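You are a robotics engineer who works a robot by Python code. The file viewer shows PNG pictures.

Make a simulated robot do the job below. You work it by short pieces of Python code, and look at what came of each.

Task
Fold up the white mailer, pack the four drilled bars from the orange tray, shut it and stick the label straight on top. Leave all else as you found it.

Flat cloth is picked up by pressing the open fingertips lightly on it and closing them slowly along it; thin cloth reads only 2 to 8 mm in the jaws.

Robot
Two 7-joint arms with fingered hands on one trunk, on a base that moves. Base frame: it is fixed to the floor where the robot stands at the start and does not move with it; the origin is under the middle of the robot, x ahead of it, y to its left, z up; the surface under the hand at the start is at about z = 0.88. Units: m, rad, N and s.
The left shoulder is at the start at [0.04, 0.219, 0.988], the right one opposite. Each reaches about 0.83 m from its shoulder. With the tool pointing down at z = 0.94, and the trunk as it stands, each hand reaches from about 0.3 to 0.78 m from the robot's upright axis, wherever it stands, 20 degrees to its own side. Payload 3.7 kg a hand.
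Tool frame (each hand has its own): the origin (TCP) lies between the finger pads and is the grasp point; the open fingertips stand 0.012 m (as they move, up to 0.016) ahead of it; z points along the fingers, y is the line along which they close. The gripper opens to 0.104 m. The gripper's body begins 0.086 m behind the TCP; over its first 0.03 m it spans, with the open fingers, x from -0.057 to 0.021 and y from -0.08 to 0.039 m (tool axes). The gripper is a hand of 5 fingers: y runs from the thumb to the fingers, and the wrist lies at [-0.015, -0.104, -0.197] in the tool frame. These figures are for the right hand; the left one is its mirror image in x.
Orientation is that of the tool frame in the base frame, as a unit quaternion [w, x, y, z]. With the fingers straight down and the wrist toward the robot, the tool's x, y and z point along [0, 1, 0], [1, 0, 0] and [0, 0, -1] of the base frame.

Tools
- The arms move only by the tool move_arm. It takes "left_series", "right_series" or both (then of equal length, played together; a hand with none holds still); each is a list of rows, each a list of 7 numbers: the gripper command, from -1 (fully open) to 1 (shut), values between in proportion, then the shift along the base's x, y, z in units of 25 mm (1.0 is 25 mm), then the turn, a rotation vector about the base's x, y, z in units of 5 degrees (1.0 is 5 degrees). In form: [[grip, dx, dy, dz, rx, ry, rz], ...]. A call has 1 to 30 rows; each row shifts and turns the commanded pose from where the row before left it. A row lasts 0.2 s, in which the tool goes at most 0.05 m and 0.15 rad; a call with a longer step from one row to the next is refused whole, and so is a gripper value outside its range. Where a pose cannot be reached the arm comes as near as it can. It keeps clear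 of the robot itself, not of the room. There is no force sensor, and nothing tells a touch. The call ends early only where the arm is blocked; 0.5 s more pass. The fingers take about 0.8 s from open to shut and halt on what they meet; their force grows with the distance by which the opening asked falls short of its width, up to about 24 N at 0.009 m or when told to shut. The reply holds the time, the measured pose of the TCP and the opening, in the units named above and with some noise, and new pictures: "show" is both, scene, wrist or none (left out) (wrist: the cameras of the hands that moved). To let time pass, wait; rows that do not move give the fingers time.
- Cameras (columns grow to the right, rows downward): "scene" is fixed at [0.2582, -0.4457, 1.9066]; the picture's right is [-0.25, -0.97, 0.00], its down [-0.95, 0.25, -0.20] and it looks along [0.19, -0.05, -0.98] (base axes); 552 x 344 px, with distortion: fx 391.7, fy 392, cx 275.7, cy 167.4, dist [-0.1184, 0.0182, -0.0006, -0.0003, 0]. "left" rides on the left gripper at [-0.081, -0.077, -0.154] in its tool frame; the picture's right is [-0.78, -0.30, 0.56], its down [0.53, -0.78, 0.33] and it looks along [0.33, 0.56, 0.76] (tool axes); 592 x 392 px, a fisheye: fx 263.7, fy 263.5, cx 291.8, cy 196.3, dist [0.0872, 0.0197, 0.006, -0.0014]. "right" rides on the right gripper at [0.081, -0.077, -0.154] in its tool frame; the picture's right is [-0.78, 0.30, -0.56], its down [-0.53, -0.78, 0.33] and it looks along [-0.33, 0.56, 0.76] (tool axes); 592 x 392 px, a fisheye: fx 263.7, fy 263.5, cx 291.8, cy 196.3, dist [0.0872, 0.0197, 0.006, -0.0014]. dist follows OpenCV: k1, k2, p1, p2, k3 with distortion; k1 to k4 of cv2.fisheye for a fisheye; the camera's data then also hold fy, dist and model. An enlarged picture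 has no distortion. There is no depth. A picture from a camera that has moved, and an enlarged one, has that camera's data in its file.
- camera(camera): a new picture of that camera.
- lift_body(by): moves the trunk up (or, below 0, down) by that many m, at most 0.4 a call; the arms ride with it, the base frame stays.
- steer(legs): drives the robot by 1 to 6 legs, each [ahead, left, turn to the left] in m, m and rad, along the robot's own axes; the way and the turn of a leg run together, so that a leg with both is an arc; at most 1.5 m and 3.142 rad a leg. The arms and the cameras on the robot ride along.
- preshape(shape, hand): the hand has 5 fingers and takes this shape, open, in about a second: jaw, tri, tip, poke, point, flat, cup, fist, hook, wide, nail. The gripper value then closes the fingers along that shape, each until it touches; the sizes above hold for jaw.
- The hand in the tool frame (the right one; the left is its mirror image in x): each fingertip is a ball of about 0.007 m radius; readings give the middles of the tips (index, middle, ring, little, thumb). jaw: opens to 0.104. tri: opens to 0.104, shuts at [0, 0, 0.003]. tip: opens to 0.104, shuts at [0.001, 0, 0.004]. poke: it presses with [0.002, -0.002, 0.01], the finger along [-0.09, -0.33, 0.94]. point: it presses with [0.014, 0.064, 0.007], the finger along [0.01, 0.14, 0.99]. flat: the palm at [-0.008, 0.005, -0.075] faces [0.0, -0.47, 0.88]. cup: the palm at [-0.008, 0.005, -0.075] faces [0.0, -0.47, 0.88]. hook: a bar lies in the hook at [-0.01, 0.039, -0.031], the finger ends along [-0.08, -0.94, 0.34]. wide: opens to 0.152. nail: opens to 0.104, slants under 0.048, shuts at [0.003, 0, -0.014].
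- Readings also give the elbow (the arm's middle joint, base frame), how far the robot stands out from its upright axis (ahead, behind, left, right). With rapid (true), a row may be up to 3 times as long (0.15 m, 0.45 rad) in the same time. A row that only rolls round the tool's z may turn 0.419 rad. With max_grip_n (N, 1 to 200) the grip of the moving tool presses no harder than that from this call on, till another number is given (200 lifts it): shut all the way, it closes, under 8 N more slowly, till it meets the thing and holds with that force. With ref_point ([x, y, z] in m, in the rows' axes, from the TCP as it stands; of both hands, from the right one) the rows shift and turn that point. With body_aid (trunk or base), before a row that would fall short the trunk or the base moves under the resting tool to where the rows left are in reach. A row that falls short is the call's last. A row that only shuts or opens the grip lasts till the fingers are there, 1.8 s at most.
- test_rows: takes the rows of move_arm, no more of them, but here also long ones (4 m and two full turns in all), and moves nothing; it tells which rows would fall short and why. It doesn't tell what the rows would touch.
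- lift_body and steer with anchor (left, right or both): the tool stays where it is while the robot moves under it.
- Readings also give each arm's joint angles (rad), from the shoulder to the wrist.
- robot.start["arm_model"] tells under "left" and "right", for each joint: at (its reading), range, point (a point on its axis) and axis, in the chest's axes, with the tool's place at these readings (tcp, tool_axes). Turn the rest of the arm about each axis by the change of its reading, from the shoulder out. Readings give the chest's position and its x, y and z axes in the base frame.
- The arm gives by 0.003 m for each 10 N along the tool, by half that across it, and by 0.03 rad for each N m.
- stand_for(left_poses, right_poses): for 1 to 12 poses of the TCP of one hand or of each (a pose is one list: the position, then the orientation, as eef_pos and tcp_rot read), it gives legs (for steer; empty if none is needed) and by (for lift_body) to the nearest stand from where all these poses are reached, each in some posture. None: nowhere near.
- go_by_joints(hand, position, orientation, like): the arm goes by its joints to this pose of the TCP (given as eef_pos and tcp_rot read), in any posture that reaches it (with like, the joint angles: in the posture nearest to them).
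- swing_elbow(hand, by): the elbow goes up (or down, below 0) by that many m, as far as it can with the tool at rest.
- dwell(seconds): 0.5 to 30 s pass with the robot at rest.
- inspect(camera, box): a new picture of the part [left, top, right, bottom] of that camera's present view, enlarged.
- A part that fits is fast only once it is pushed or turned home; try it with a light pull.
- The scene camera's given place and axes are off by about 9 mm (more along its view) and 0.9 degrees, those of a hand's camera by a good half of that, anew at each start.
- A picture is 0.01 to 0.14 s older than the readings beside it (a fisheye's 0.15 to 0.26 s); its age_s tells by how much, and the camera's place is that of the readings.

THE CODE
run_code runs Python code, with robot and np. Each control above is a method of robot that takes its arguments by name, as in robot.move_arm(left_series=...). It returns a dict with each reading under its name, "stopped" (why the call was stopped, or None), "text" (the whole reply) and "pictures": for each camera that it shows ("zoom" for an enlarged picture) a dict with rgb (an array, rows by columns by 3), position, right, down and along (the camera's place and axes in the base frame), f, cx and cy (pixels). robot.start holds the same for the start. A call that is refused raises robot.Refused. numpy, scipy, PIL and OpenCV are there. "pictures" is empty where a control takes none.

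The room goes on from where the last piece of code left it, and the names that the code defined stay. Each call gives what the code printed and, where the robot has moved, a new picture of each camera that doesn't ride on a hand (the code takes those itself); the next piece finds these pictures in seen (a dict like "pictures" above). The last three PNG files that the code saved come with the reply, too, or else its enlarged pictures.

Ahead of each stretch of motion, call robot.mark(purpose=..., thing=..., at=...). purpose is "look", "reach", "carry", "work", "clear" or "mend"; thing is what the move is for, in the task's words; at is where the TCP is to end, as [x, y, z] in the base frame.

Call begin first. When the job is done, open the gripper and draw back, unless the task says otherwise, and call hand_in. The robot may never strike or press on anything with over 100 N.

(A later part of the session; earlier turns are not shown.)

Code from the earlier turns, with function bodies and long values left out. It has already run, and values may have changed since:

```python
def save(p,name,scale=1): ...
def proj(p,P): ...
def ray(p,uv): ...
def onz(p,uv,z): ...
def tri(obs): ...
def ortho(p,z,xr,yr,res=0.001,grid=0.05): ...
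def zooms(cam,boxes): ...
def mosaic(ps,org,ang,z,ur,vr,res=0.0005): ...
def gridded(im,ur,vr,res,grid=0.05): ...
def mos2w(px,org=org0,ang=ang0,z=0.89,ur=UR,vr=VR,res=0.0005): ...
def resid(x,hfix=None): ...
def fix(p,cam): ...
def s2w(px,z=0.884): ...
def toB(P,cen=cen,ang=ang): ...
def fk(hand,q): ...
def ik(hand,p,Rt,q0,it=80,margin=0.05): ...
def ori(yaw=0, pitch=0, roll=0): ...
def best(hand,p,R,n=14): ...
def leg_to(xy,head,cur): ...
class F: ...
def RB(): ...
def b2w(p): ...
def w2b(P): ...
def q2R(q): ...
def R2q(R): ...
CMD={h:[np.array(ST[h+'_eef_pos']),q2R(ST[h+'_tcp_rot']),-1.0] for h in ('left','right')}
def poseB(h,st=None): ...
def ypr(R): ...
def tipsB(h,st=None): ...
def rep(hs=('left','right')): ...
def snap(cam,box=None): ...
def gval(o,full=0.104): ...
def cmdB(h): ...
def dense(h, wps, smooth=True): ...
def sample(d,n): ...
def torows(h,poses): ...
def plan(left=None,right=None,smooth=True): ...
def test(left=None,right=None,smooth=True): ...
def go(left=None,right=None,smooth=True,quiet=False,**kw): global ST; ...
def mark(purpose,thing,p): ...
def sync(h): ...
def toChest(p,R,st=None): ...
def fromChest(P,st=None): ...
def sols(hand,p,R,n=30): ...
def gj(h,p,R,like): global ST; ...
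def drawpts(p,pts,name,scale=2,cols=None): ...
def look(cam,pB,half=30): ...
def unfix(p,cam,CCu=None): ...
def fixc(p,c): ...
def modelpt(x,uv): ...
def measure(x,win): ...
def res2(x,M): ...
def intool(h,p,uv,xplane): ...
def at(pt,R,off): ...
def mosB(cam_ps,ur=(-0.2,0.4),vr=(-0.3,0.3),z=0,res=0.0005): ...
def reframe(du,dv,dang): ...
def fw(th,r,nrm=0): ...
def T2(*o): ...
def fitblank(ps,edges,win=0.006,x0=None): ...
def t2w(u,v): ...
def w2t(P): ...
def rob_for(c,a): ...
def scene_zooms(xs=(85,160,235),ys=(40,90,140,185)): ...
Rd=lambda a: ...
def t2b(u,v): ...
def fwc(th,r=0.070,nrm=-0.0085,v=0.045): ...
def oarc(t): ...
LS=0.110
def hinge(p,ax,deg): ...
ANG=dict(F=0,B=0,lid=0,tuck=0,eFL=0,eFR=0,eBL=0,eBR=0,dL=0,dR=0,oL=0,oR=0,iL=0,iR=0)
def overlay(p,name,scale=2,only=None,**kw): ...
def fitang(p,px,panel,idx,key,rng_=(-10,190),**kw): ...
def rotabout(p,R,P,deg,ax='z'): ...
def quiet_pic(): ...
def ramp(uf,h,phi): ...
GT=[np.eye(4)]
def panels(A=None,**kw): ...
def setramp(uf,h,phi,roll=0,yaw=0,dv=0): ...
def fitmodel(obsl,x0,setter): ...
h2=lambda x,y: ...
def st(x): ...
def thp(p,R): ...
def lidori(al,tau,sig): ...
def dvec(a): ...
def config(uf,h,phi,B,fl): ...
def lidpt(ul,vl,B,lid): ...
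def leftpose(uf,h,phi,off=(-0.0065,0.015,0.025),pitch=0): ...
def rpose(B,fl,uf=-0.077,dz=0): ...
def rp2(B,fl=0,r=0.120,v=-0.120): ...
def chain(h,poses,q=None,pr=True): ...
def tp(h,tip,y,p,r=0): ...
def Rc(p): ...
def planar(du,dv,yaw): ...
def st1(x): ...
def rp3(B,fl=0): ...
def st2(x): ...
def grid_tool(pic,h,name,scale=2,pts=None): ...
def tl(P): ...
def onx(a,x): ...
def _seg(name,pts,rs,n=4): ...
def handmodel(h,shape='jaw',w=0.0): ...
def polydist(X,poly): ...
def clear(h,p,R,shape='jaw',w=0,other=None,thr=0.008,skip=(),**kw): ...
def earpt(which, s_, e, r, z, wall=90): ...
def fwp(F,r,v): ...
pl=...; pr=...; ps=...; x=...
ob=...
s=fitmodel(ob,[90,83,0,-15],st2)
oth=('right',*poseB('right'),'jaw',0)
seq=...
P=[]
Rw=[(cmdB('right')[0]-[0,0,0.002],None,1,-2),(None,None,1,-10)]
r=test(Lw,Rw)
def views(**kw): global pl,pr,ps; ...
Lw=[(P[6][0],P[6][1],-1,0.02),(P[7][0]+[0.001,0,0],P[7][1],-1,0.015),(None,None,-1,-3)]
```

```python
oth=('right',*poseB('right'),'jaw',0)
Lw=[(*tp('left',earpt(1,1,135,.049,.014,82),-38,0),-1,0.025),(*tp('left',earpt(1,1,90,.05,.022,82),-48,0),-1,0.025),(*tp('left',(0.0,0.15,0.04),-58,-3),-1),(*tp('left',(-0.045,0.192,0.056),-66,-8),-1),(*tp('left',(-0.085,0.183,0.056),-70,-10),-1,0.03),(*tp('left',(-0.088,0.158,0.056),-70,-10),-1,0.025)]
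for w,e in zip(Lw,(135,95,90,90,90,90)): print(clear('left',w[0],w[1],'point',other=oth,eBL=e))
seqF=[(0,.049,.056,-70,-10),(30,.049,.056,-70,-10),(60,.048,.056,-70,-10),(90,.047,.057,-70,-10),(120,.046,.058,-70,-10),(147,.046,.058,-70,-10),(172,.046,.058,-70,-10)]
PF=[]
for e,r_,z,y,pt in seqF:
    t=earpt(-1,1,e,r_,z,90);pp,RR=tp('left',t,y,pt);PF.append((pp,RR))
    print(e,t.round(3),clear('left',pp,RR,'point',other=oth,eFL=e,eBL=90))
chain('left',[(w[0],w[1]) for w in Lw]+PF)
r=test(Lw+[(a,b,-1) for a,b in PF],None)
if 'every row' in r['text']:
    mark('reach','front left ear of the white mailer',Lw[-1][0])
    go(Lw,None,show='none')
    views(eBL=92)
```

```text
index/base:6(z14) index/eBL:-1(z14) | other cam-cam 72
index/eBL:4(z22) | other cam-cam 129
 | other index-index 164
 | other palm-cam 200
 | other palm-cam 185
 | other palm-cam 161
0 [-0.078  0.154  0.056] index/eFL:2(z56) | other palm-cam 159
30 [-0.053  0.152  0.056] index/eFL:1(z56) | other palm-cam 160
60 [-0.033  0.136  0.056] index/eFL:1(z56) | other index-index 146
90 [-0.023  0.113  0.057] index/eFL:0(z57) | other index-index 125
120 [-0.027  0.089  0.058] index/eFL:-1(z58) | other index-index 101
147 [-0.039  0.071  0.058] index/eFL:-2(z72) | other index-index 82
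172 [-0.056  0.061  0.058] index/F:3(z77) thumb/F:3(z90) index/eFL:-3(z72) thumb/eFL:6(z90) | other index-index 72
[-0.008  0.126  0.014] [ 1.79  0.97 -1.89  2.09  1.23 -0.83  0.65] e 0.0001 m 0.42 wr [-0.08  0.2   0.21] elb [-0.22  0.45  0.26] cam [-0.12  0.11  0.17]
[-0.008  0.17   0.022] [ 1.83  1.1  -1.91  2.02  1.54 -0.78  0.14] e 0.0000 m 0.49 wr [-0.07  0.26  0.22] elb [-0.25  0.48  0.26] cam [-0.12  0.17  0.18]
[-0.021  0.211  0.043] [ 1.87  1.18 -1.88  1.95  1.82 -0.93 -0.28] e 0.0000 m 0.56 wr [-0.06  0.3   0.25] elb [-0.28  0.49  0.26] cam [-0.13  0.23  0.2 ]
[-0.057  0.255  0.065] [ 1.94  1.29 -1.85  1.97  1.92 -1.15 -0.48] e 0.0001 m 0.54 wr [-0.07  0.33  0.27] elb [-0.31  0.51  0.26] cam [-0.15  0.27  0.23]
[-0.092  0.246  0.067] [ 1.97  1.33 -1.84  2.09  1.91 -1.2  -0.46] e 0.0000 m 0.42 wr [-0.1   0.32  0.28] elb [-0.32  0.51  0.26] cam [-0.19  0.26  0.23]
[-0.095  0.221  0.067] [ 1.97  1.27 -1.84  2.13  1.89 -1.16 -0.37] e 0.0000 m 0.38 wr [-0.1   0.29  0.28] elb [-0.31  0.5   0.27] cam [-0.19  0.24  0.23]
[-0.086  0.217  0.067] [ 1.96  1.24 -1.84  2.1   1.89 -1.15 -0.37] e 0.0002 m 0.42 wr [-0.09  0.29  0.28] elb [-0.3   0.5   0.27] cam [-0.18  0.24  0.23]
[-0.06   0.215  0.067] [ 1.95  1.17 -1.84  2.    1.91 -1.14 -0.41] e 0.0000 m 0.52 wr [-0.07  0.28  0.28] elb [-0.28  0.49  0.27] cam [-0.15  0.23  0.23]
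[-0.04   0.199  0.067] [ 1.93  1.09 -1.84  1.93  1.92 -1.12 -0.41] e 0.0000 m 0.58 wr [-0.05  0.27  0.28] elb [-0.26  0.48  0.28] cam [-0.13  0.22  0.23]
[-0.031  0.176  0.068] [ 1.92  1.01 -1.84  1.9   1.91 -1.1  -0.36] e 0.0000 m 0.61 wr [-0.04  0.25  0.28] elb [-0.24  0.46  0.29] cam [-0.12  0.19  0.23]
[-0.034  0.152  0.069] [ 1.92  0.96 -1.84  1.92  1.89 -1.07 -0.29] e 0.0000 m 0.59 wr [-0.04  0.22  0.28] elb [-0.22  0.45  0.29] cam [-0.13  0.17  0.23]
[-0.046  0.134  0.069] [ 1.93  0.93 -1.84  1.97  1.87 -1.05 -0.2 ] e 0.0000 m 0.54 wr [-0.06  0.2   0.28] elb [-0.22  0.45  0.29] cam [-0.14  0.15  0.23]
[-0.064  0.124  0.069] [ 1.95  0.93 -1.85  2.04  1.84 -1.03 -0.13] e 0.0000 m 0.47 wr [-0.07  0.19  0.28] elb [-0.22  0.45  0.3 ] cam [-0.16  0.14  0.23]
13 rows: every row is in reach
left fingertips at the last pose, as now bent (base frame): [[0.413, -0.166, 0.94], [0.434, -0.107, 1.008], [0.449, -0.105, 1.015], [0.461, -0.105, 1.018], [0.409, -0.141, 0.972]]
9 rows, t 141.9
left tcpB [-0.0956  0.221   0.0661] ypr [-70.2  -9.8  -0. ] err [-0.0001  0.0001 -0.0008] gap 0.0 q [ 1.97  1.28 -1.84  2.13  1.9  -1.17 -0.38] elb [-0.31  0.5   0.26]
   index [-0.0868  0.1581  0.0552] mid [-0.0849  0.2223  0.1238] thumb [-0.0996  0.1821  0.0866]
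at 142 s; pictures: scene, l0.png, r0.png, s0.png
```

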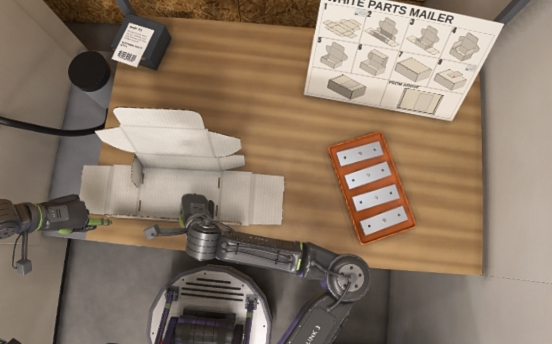

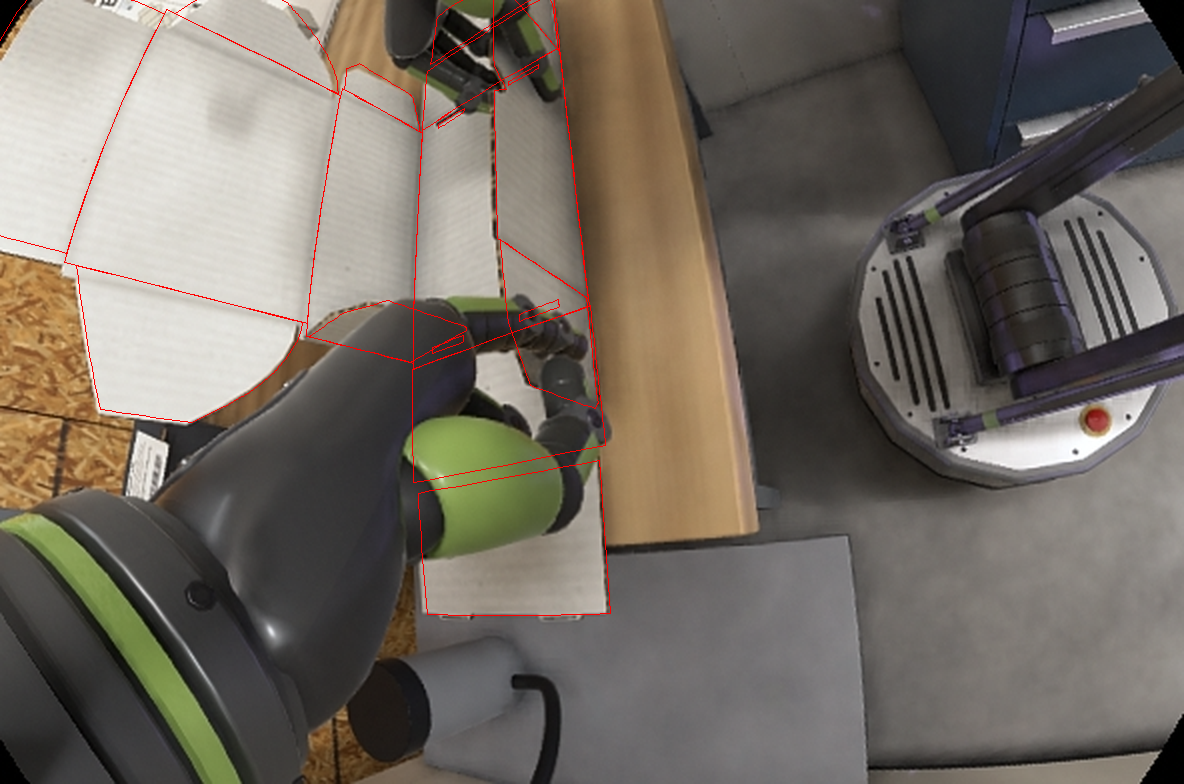

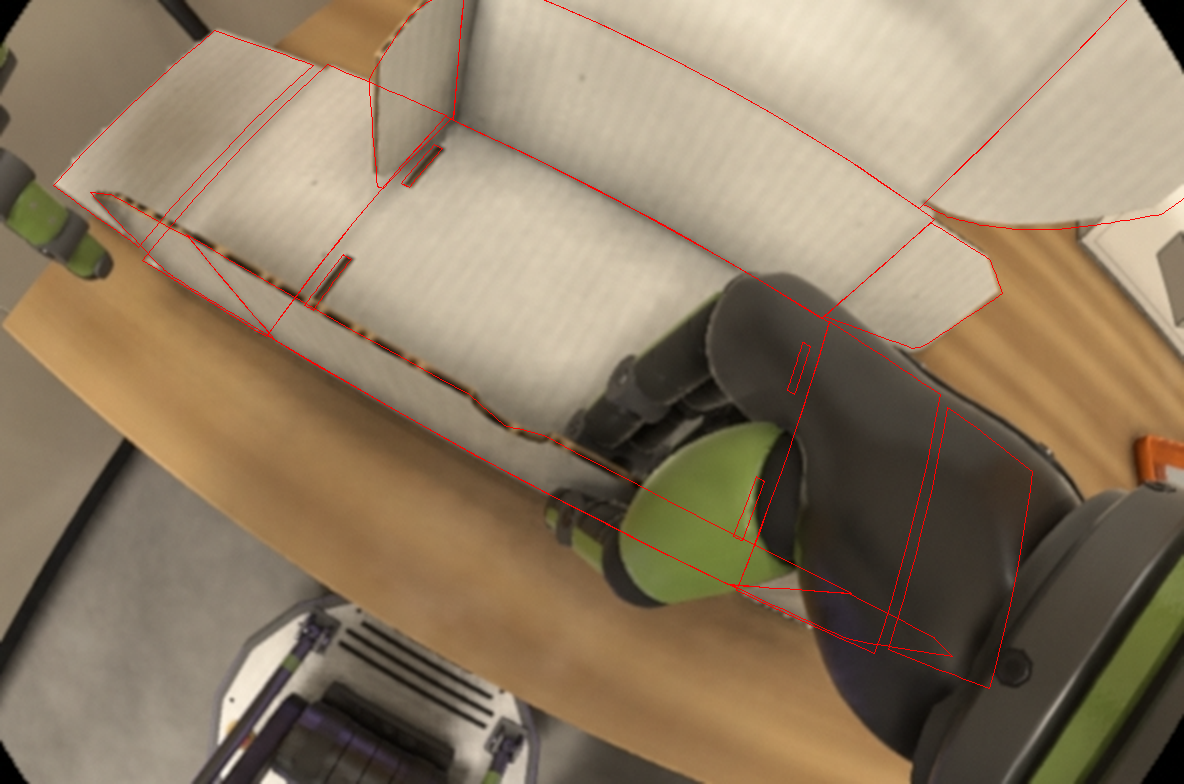

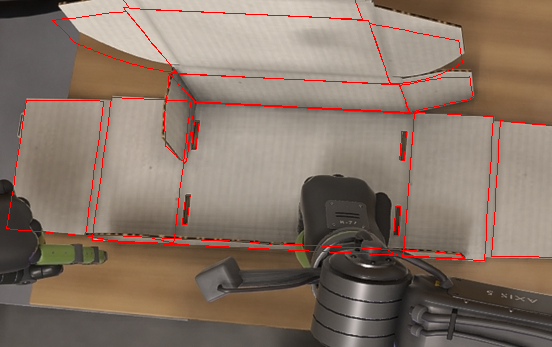

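```python
ANG['eBL']=92
seqF=[(0,.05,.036,-70,-8),(30,.05,.036,-70,-8),(60,.049,.04,-70,-8),(90,.048,.052,-70,-10),(120,.046,.058,-70,-10),(147,.046,.058,-70,-10),(170,.046,.058,-70,-10)]
PF=[]
for e,r_,z,y,pt in seqF:
    t=earpt(-1,1,e,r_,z,90);pp,RR=tp('left',t,y,pt);PF.append((pp,RR))
    print(e,t.round(3),clear('left',pp,RR,'point',other=oth,eFL=e))
Lw=[(a,b,-1,0.022) for a,b in PF]
r=test(Lw,None)
if 'every row' in r['text']:
    mark('work','front left ear of the white mailer',PF[-1][0])
    go(Lw+[(None,None,-1,-2)],None,show='none')
    views(eFL=170)
```

```text
0 [-0.078  0.156  0.036] index/eFL:1(z36) | other index-index 163
30 [-0.052  0.153  0.036] index/eFL:1(z36) | other index-index 160
60 [-0.032  0.137  0.04 ] index/eFL:1(z40) | other index-index 146
90 [-0.022  0.113  0.052] index/eFL:0(z52) | other index-index 124
120 [-0.027  0.089  0.058] index/eFL:-1(z58) | other index-index 101
147 [-0.039  0.071  0.058] index/eFL:-2(z72) | other index-index 82
170 [-0.055  0.062  0.058] index/F:4(z77) thumb/F:3(z90) index/eFL:-3(z72) thumb/eFL:6(z90) | other index-index 73
8 rows: every row is in reach
left fingertips at the last pose, as now bent (base frame): [[0.414, -0.168, 0.94], [0.436, -0.108, 1.008], [0.451, -0.105, 1.014], [0.463, -0.105, 1.018], [0.41, -0.141, 0.972]]
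10 rows, t 144.1
left tcpB [-0.0624  0.1234  0.0684] ypr [-69.9  -9.9   0. ] err [-0.0004 -0.0011 -0.0005] gap 0.0 q [ 1.95  0.94 -1.83  2.03  1.85 -1.05 -0.14] elb [-0.22  0.44  0.3 ]
   index [-0.054   0.0596  0.0583] mid [-0.0517  0.1246  0.1261] thumb [-0.0662  0.0843  0.0888]
at 144 s; pictures: scene, l0.png, r0.png, s0.png
```

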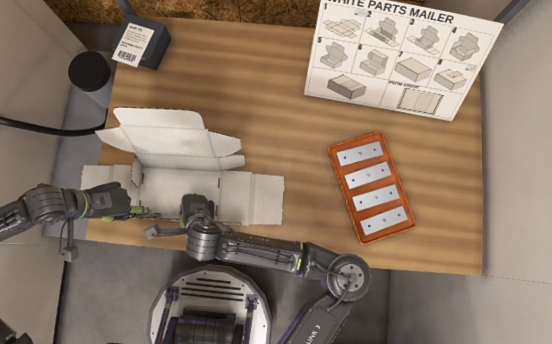

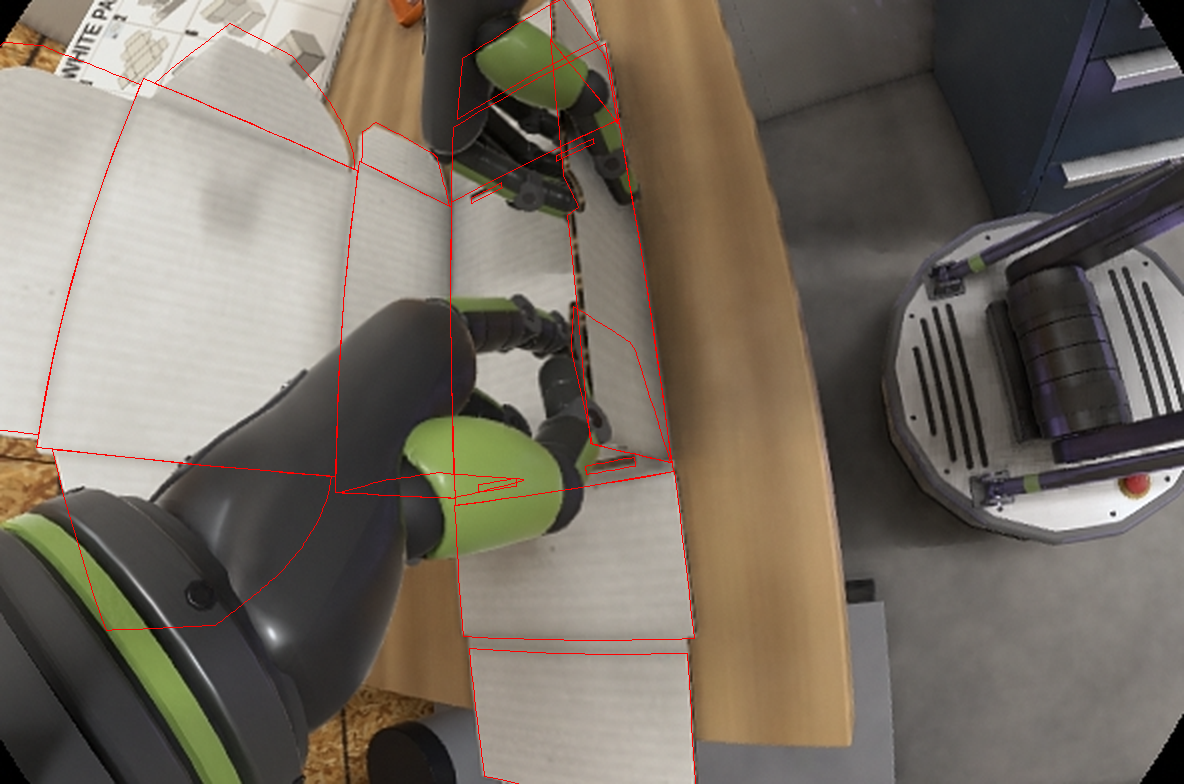

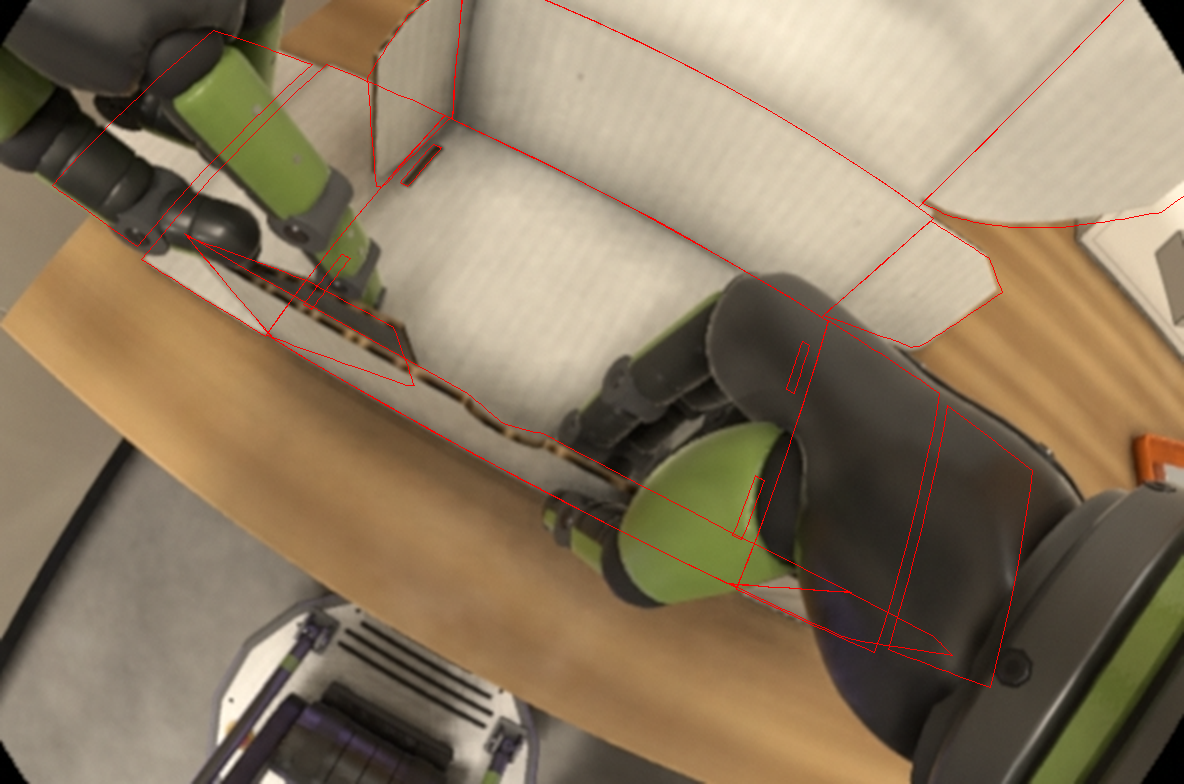

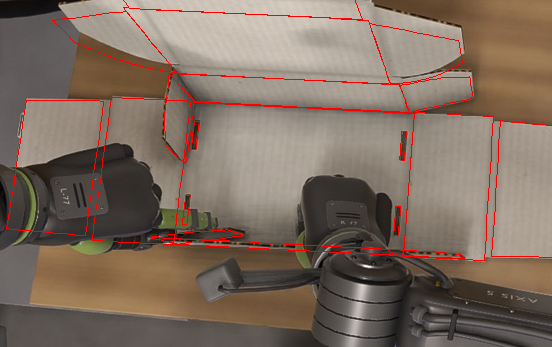

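```python
def thoff(w): return np.array([0,-0.008-w/2,0.003])
def fioff(w): return np.array([0,0.007+w/2,0.004])
def wingpt(s_,th,phi=None,r=0.14,off=0.0078,u=0.0):
    # ball centre touching the wing's outer face; on the outer wall if phi is None, else on the inner wall (r from the second top crease)
    d=lambda a:np.array([np.cos(np.radians(a)),np.sin(np.radians(a))])
    o=np.array([LS,-0.00075])
    if phi is None: q=o+r*d(th)+off*d(th-90)
    else: q=o+0.078*d(th)+0.007*d(th+phi/2)+r*d(th+phi)+off*d(th+phi-90)
    return np.array([u,s_*q[0],q[1]])
def thumbat(s_,pt,pitch,w): R=ori(-90*s_,pitch);return at(pt,R,thoff(w)),R,gval(w)
def fingat(s_,pt,pitch,w): R=ori(-90*s_,pitch);return at(pt,R,fioff(w)),R,gval(w)
oth=('right',*poseB('right'),'jaw',0)
S1=[(0,0,.058,60,.02),(12,0,.058,55,.014),(35,0,.058,42,.014),(62,0,.058,26,.014),(90,0,.056,10,.02),(90,30,.054,6,.045),(90,65,.052,5,.05),(90,100,.05,8,.05)]
W1=[]
for th,phi,r_,pt,w in S1:
    wp=thumbat(1,wingpt(1,th,phi,r_),pt,w);W1.append(wp)
    print(th,phi,wp[0].round(3),clear('left',wp[0],wp[1],'jaw',w,other=oth,oL=th,iL=phi,eFL=92))
Lw=[(*PF[4],-1,0.025),(*tp('left',earpt(-1,1,85,.048,.06,90),-72,-6),-1,0.025),(*tp('left',(-0.015,0.19,0.07),-80,15),-1),((0,0.32,0.012),ori(-90,48),-1)]
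chain('left',[(w[0],w[1]) for w in Lw+W1])
r=test(Lw+[(a,b,-1) for a,b,c in W1],None)
```

```text
0 0 [0.    0.247 0.009] thumb/iL:-1(z-7) wrist/table:-31(z17) | other index-index 247
12 0 [-0.     0.245  0.035] thumb/iL:1(z21) | other index-index 246
35 0 [0.    0.222 0.087] thumb/iL:1(z75) | other index-cam 225
62 0 [0.    0.172 0.131] thumb/iL:0(z122) | other index-cam 159
90 0 [0.    0.101 0.146] thumb/iL:0(z140) | other index-cam 90
90 30 [0.    0.058 0.141] thumb/iL:-0(z135) | other palm-cam 61
90 65 [0.    0.03  0.118] thumb/iL:-1(z112) | other index-palm 24
90 100 [0.    0.022 0.088] thumb/iL:-1(z81) | other index-palm 10
[-0.034  0.152  0.069] [ 1.93  0.96 -1.83  1.92  1.9  -1.08 -0.29] e 0.0000 m 0.60 wr [-0.04  0.22  0.28] elb [-0.23  0.45  0.29] cam [-0.13  0.17  0.23]
[-0.029  0.181  0.067] [ 1.89  1.06 -1.81  1.89  1.96 -1.07 -0.47] e 0.0000 m 0.62 wr [-0.04  0.26  0.27] elb [-0.25  0.47  0.27] cam [-0.12  0.21  0.23]
[-0.011  0.252  0.054] [ 1.67  1.27 -1.71  1.65  2.43 -1.09 -1.22] e 0.0000 m 0.44 wr [-0.02  0.4   0.22] elb [-0.3   0.5   0.23] cam [-0.11  0.35  0.18]
[0.    0.32  0.012] [ 0.96  1.04 -1.05  0.89  2.8  -1.72 -1.79] e 0.0000 m 0.06 wr [0.01 0.54 0.07] elb [-0.26  0.47  0.13] cam [-0.08  0.49  0.06]
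[0.    0.247 0.009] [ 0.7   0.92 -0.73  1.04  2.8  -1.6  -1.75] e 0.0001 m 0.06 wr [0.01 0.47 0.02] elb [-0.27  0.45  0.08] cam [-0.08  0.42  0.02]
[-0.     0.245  0.035] [ 0.74  0.99 -0.74  1.16  2.76 -1.52 -1.66] e 0.0000 m 0.10 wr [0.01 0.47 0.06] elb [-0.28  0.46  0.1 ] cam [-0.08  0.42  0.06]
[0.    0.222 0.087] [ 0.92  1.08 -0.8   1.39  2.6  -1.38 -1.41] e 0.0000 m 0.27 wr [0.01 0.43 0.16] elb [-0.27  0.48  0.14] cam [-0.08  0.38  0.15]
[0.    0.172 0.131] [ 1.21  1.02 -0.92  1.56  2.31 -1.32 -1.04] e 0.0000 m 0.55 wr [0.01 0.35 0.26] elb [-0.24  0.47  0.17] cam [-0.08  0.31  0.24]
[0.    0.101 0.146] [ 1.45  0.81 -1.07  1.62  2.04 -1.36 -0.7 ] e 0.0000 m 0.65 wr [0.01 0.24 0.32] elb [-0.18  0.42  0.21] cam [-0.08  0.2   0.28]
[0.    0.058 0.141] [ 1.5   0.7  -1.13  1.62  1.95 -1.34 -0.59] e 0.0000 m 0.67 wr [0.01 0.18 0.33] elb [-0.16  0.39  0.21] cam [-0.08  0.15  0.29]
[0.    0.03  0.118] [ 1.48  0.64 -1.18  1.62  1.89 -1.29 -0.55] e 0.0000 m 0.72 wr [0.01 0.15 0.31] elb [-0.15  0.37  0.21] cam [-0.08  0.12  0.26]
[0.    0.022 0.088] [ 1.4   0.65 -1.18  1.65  1.88 -1.2  -0.59] e 0.0000 m 0.81 wr [0.01 0.15 0.27] elb [-0.15  0.38  0.19] cam [-0.08  0.12  0.23]
23 rows: every row is in reach
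left fingertips at the last pose, as now bent (base frame): [[0.422, -0.278, 0.979], [0.468, -0.21, 1.026], [0.484, -0.211, 1.031], [0.495, -0.214, 1.035], [0.43, -0.242, 1.001]]
at 144 s; pictures: scene
```

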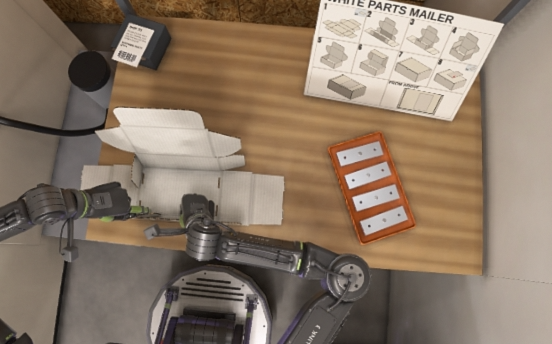

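```python
X,e=tri([(ps,h2(178,142)),(pl,h2(402,768))]);print('cyl top',w2b(X),e)
def thumbat(s_,pt,pitch,w,yaw=90,roll=0): R=ori(-yaw*s_,pitch,roll);return at(pt,R,thoff(w)),R,gval(w)
def fingat(s_,pt,pitch,w,yaw=90,roll=0): R=ori(-yaw*s_,pitch,roll);return at(pt,R,fioff(w)),R,gval(w)
Lw=[(*PF[4],-1,0.025),(*tp('left',earpt(-1,1,85,.048,.06,90),-72,-6),-1,0.025),(*tp('left',(-0.015,0.18,0.07),-74,15),-1),((-0.012,0.30,0.03),ori(-76,46),-1)]
q=chain('left',[(w[0],w[1]) for w in Lw])
r=test(Lw,None)
if 'every row' in r['text'] and w2b(X)[2]<-0.15:
    mark('reach','left wing of the white mailer',(0,0.25,0.008))
    go(Lw,None,show='none')
    ST=robot.preshape(shape='jaw',hand='left');CMD['left'][2]=-1.0
    views(eFL=92)
```

```text
cyl top [ 0.4594  0.4399 -0.2648] [np.float64(0.005011575883860894), np.float64(0.005011575883860898)]
[-0.034  0.152  0.069] [ 1.93  0.96 -1.83  1.92  1.9  -1.08 -0.29] e 0.0000 m 0.60 wr [-0.04  0.22  0.28] elb [-0.23  0.45  0.29] cam [-0.13  0.17  0.23]
[-0.029  0.181  0.067] [ 1.89  1.06 -1.81  1.89  1.96 -1.07 -0.47] e 0.0000 m 0.62 wr [-0.04  0.26  0.27] elb [-0.25  0.47  0.27] cam [-0.12  0.21  0.23]
[-0.018  0.242  0.054] [ 1.69  1.32 -1.73  1.77  2.36 -0.96 -1.08] e 0.0000 m 0.51 wr [-0.05  0.39  0.22] elb [-0.31  0.51  0.23] cam [-0.13  0.33  0.18]
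[-0.012  0.3    0.03 ] [ 0.55  1.25 -0.66  1.37  2.8  -1.27 -1.67] e 0.0000 m 0.06 wr [-0.05  0.51  0.09] elb [-0.34  0.5   0.14] cam [-0.13  0.44  0.08]
11 rows: every row is in reach
left fingertips at the last pose, as now bent (base frame): [[0.509, 0.004, 0.958], [0.539, 0.093, 0.946], [0.554, 0.098, 0.948], [0.566, 0.101, 0.951], [0.509, 0.047, 0.953]]
11 rows, t 147.0
left tcpB [-0.0115  0.3009  0.0285] ypr [-76.2  46.3   0.3] err [ 0.0005  0.0009 -0.0015] gap 0.0959 q [ 0.65  1.29 -0.82  1.36  2.88 -1.27 -1.74] elb [-0.34  0.51  0.15]
   index [-0.0146  0.2554  0.0747] mid [-0.0126  0.3485  0.0628] thumb [-0.0276  0.2942  0.0691]
at 149 s; pictures: scene, l0.png, r0.png, s0.png
```

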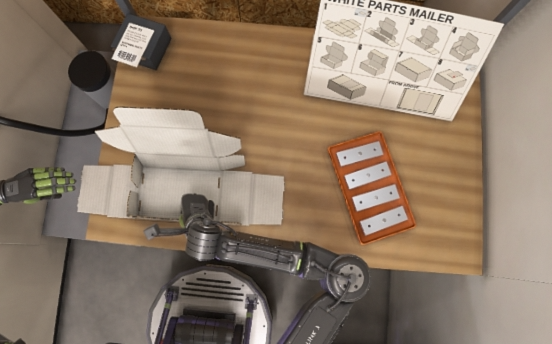

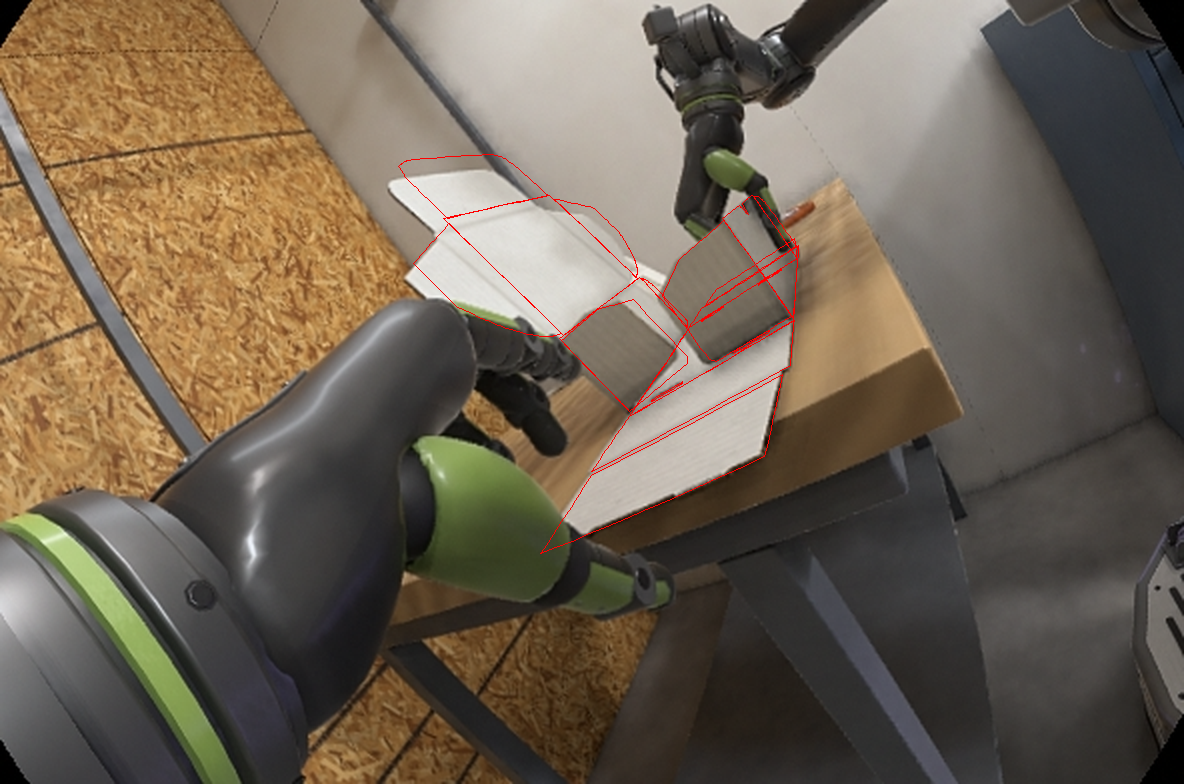

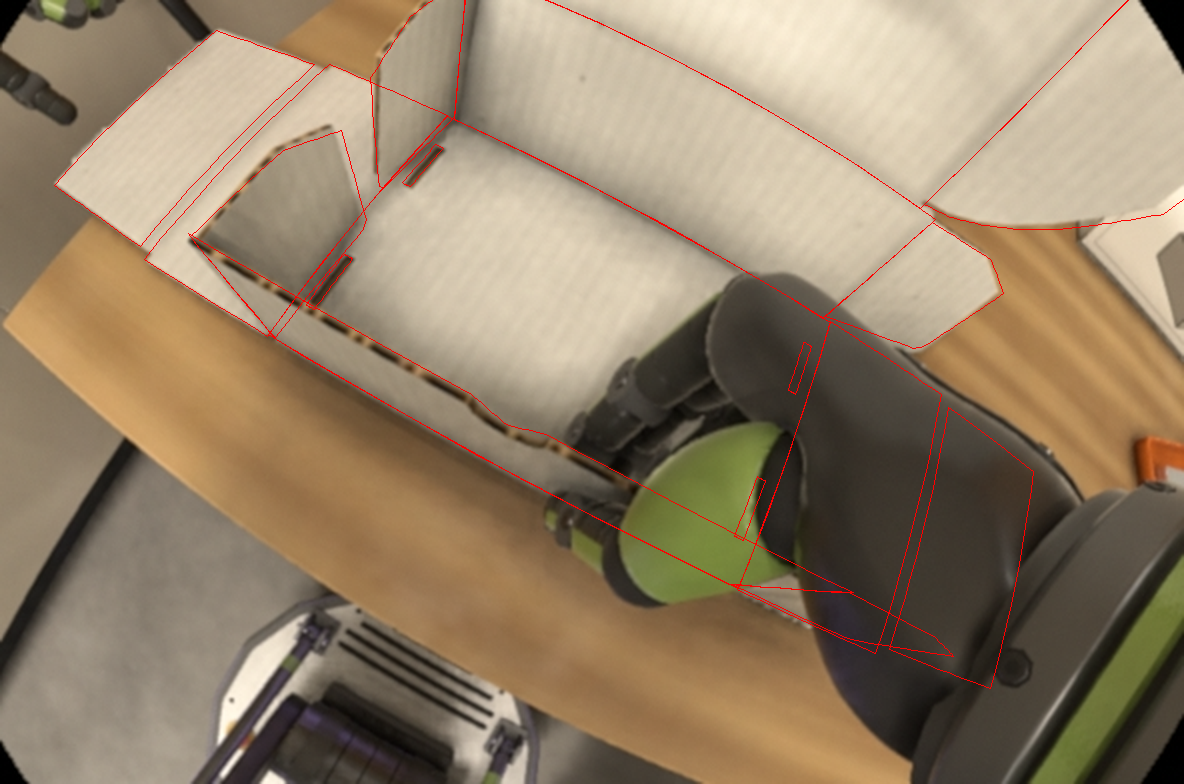

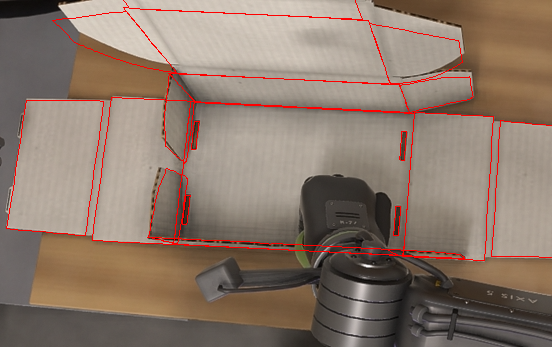

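```python
ANG['eFL']=86
Lw=[(*thumbat(1,(0,0.285,-0.014),54,0.04,72),-3),(*thumbat(1,(0,0.251,-0.012),56,0.024,72),-2)]
for th,phi,r_,pt,w,yw in [(12,0,.056,52,.018,73),(35,0,.056,42,.016,77),(62,0,.056,26,.016,84),(88,0,.055,12,.022,90)]:
    wp=thumbat(1,wingpt(1,th,phi,r_),pt,w,yw);Lw.append((*wp,0.028))
    print(th,phi,wp[0].round(3),clear('left',wp[0],wp[1],'jaw',w,other=oth,oL=th,iL=phi))
chain('left',[(w[0],w[1]) for w in Lw])
r=test(Lw,None)
if 'every row' in r['text']:
    mark('work','left wing of the white mailer',Lw[-1][0])
    go(Lw,None,show='none')
    views(oL=88)
```

```text
12 0 [0.002 0.242 0.036] thumb/iL:-0(z25) | other index-index 241
35 0 [0.002 0.22  0.087] thumb/iL:1(z74) | other index-cam 223
62 0 [0.001 0.17  0.13 ] thumb/iL:0(z120) | other index-cam 158
88 0 [0.    0.105 0.146] thumb/iL:0(z139) | other index-cam 94
[0.004 0.272 0.01 ] [ 0.39  1.12 -0.5   1.37  2.81 -1.19 -1.73] e 0.0000 m 0.05 wr [-0.05  0.49  0.04] elb [-0.34  0.49  0.09] cam [-0.13  0.41  0.04]
[0.003 0.243 0.006] [ 0.36  1.08 -0.49  1.44  2.81 -1.12 -1.75] e 0.0000 m 0.05 wr [-0.05  0.46  0.03] elb [-0.34  0.48  0.08] cam [-0.13  0.38  0.03]
[0.002 0.242 0.036] [ 0.43  1.15 -0.51  1.51  2.77 -1.09 -1.63] e 0.0000 m 0.09 wr [-0.05  0.46  0.08] elb [-0.34  0.49  0.1 ] cam [-0.12  0.38  0.07]
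[0.002 0.22  0.087] [ 0.71  1.19 -0.63  1.61  2.56 -1.08 -1.32] e 0.0000 m 0.30 wr [-0.03  0.43  0.16] elb [-0.31  0.5   0.13] cam [-0.11  0.36  0.15]
[0.001 0.17  0.13 ] [ 1.12  1.04 -0.81  1.64  2.22 -1.25 -0.92] e 0.0001 m 0.64 wr [-0.    0.35  0.26] elb [-0.25  0.47  0.16] cam [-0.09  0.3   0.23]
[0.    0.105 0.146] [ 1.37  0.8  -0.96  1.62  2.01 -1.39 -0.7 ] e 0.0000 m 0.61 wr [0.01 0.25 0.32] elb [-0.18  0.42  0.19] cam [-0.08  0.21  0.28]
13 rows: every row is in reach
left fingertips at the last pose, as now bent (base frame): [[0.455, -0.195, 1.037], [0.472, -0.201, 1.036], [0.488, -0.206, 1.04], [0.504, -0.202, 1.056], [0.497, -0.086, 1.014]]
13 rows, t 154.1
left tcpB [-0.      0.1062  0.146 ] ypr [-90.   11.8  -0.2] err [-0.      0.0015  0.0002] gap 0.0224 q [ 1.27  0.76 -0.81  1.63  1.93 -1.47 -0.67] elb [-0.18  0.41  0.17]
   index [-0.006   0.0878  0.1452] mid [0.0111 0.0876 0.1469] thumb [0.0012 0.1273 0.1387]
at 154 s; pictures: scene, l0.png, r0.png, s0.png
```

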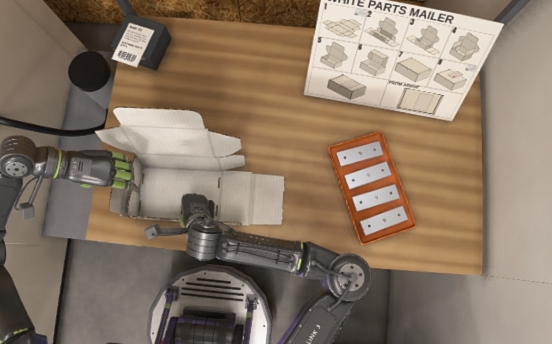

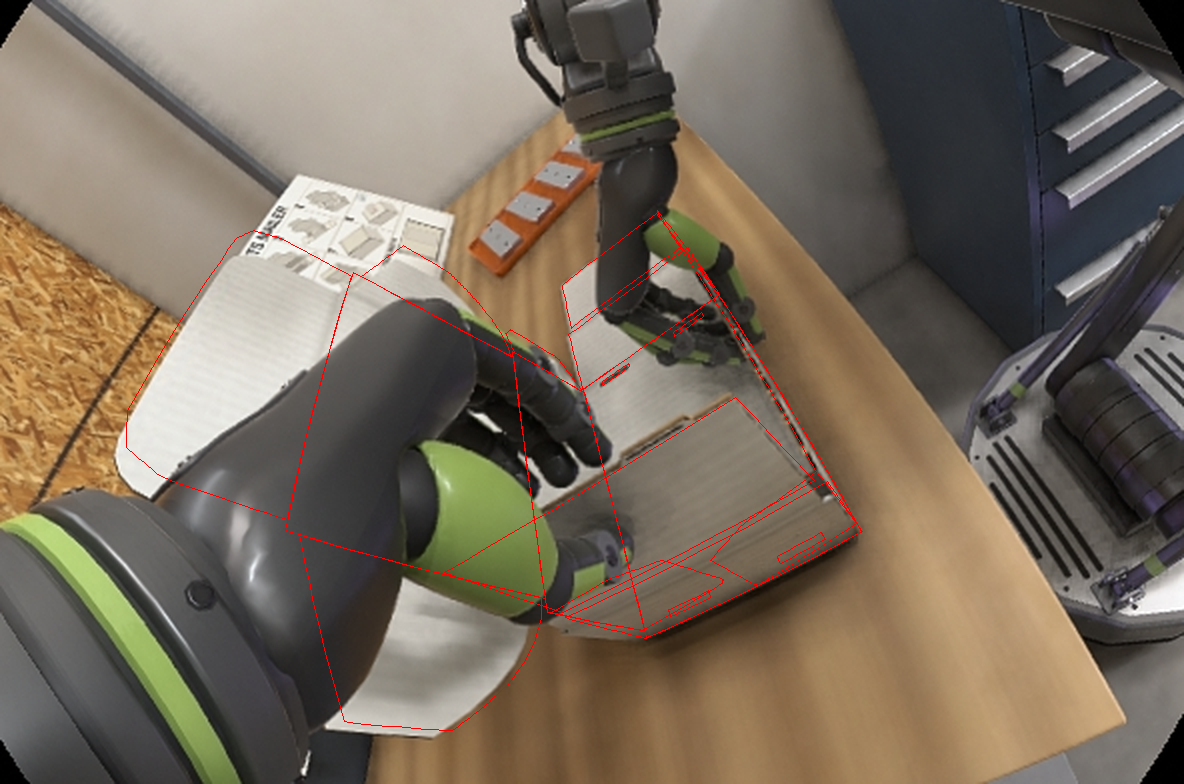

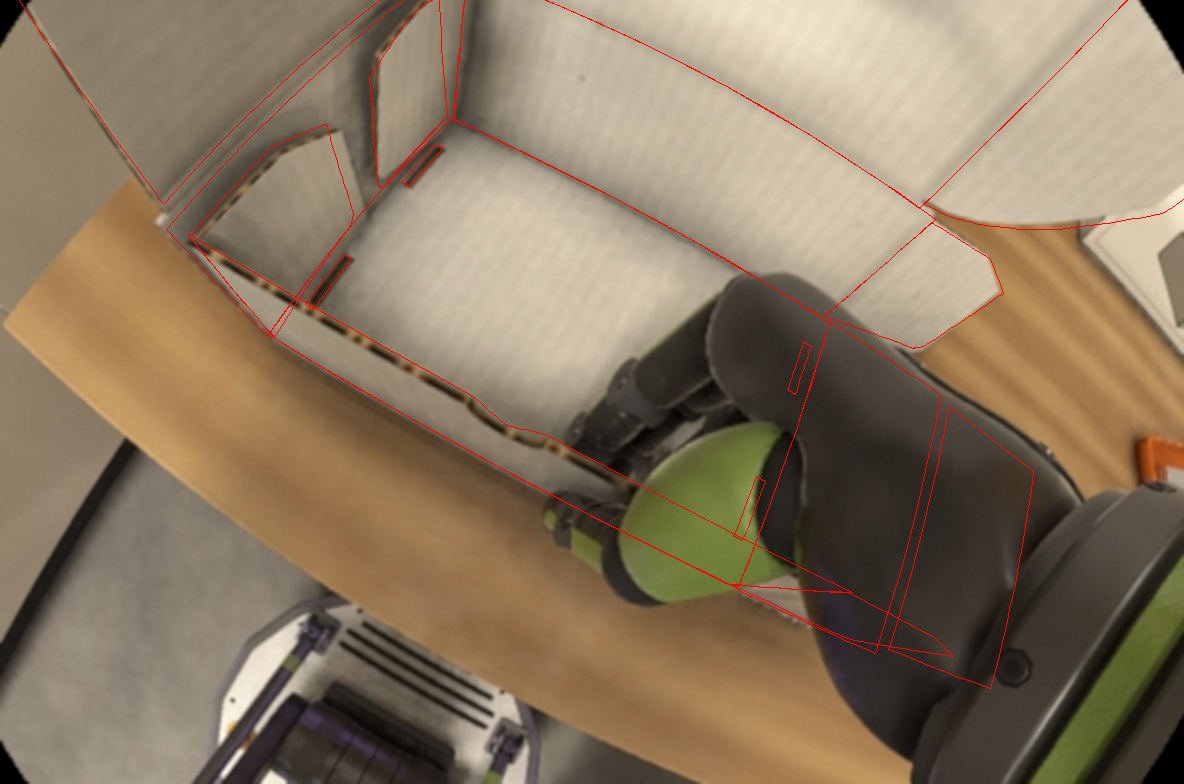

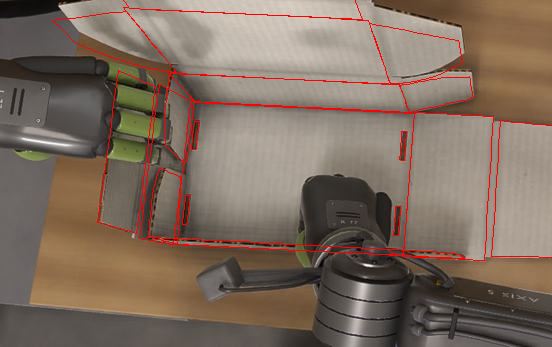

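```python
Lw=[]
for th,phi,r_,pt,w in [(91,12,.054,9,.04),(91,38,.053,6,.044),(91,68,.052,6,.044),(91,100,.05,12,.04)]:
    wp=thumbat(1,wingpt(1,th,phi,r_),pt,w);Lw.append((*wp,0.018))
    print(th,phi,wp[0].round(3),clear('left',wp[0],wp[1],'jaw',w,other=oth,oL=th,iL=phi))
r=test(Lw,None)
if 'every row' in r['text']:
    mark('work','left wing of the white mailer',Lw[-1][0])
    go(Lw,None,show='none')
    views(oL=91,iL=100)
```

```text
91 12 [0.    0.076 0.146] thumb/iL:-0(z139) | other index-cam 72
91 38 [0.    0.049 0.136] thumb/iL:-0(z130) | other index-palm 52
91 68 [0.    0.029 0.115] thumb/iL:-1(z109) | other index-palm 25
91 100 [0.    0.026 0.089] thumb/iL:-1(z80) | other index-palm 19
7 rows: every row is in reach
left fingertips at the last pose, as now bent (base frame): [[0.444, -0.233, 0.97], [0.461, -0.238, 0.971], [0.477, -0.244, 0.975], [0.491, -0.248, 0.987], [0.463, -0.198, 0.962]]
7 rows, t 156.0
left tcpB [0.0005 0.0225 0.089 ] ypr [-90.1  11.9   0.1] err [ 0.0005 -0.0034  0.0005] gap 0.0364 q [ 1.21  0.62 -0.92  1.67  1.78 -1.3  -0.6 ] elb [-0.16  0.37  0.14]
   index [-0.0061 -0.0045  0.0904] mid [ 0.0118 -0.0041  0.0907] thumb [0.0008 0.0454 0.0817]
at 156 s; pictures: scene, l0.png, r0.png, s0.png
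```

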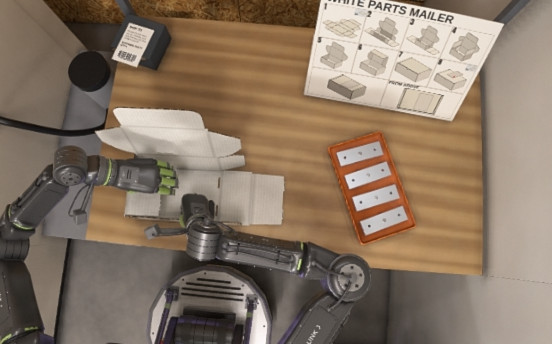

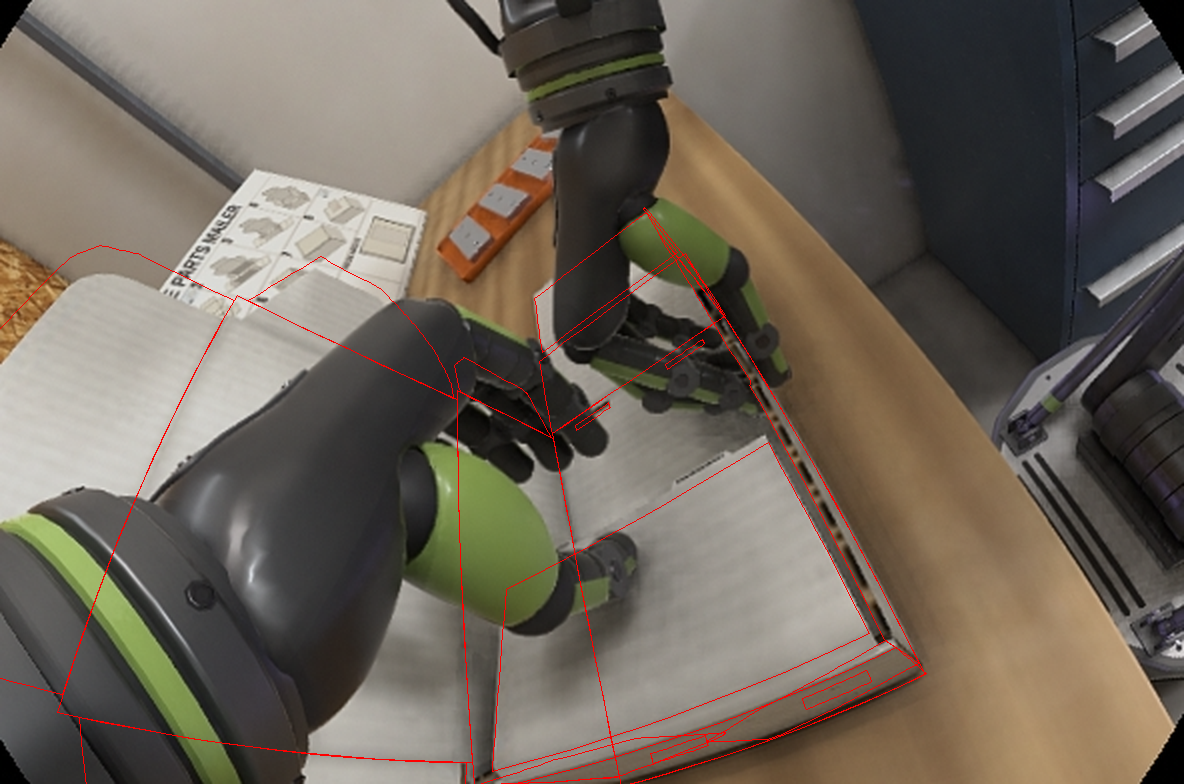

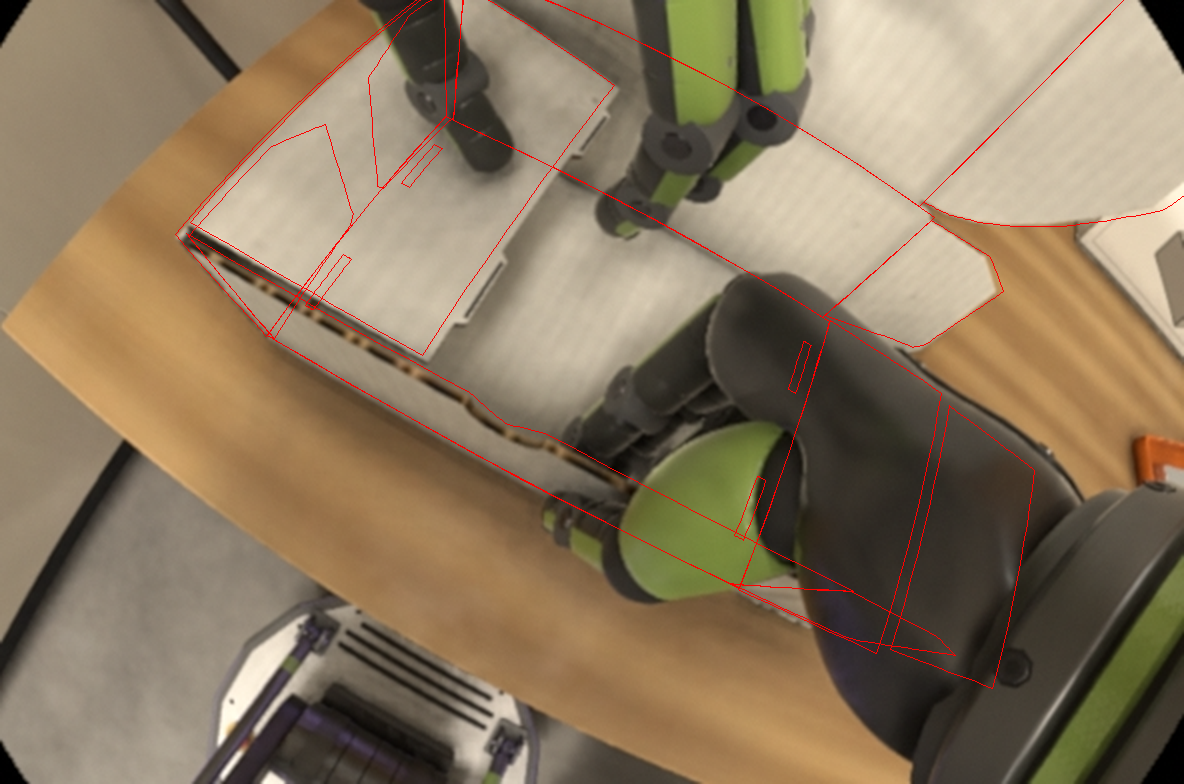

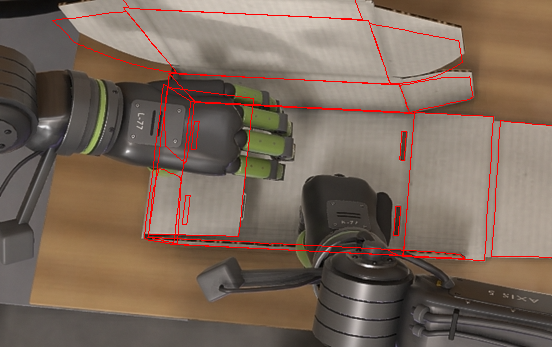

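```python
ANG.update(oL=91,iL=100)
z=look('right',(-0.068,0.105,0.075),32);save(z,'a.png');overlay(z,'b.png',1)
z=look('left',(-0.068,0.105,0.075),45);save(z,'c.png')
```

```text
at 156 s; pictures: a.png, b.png, c.png
```

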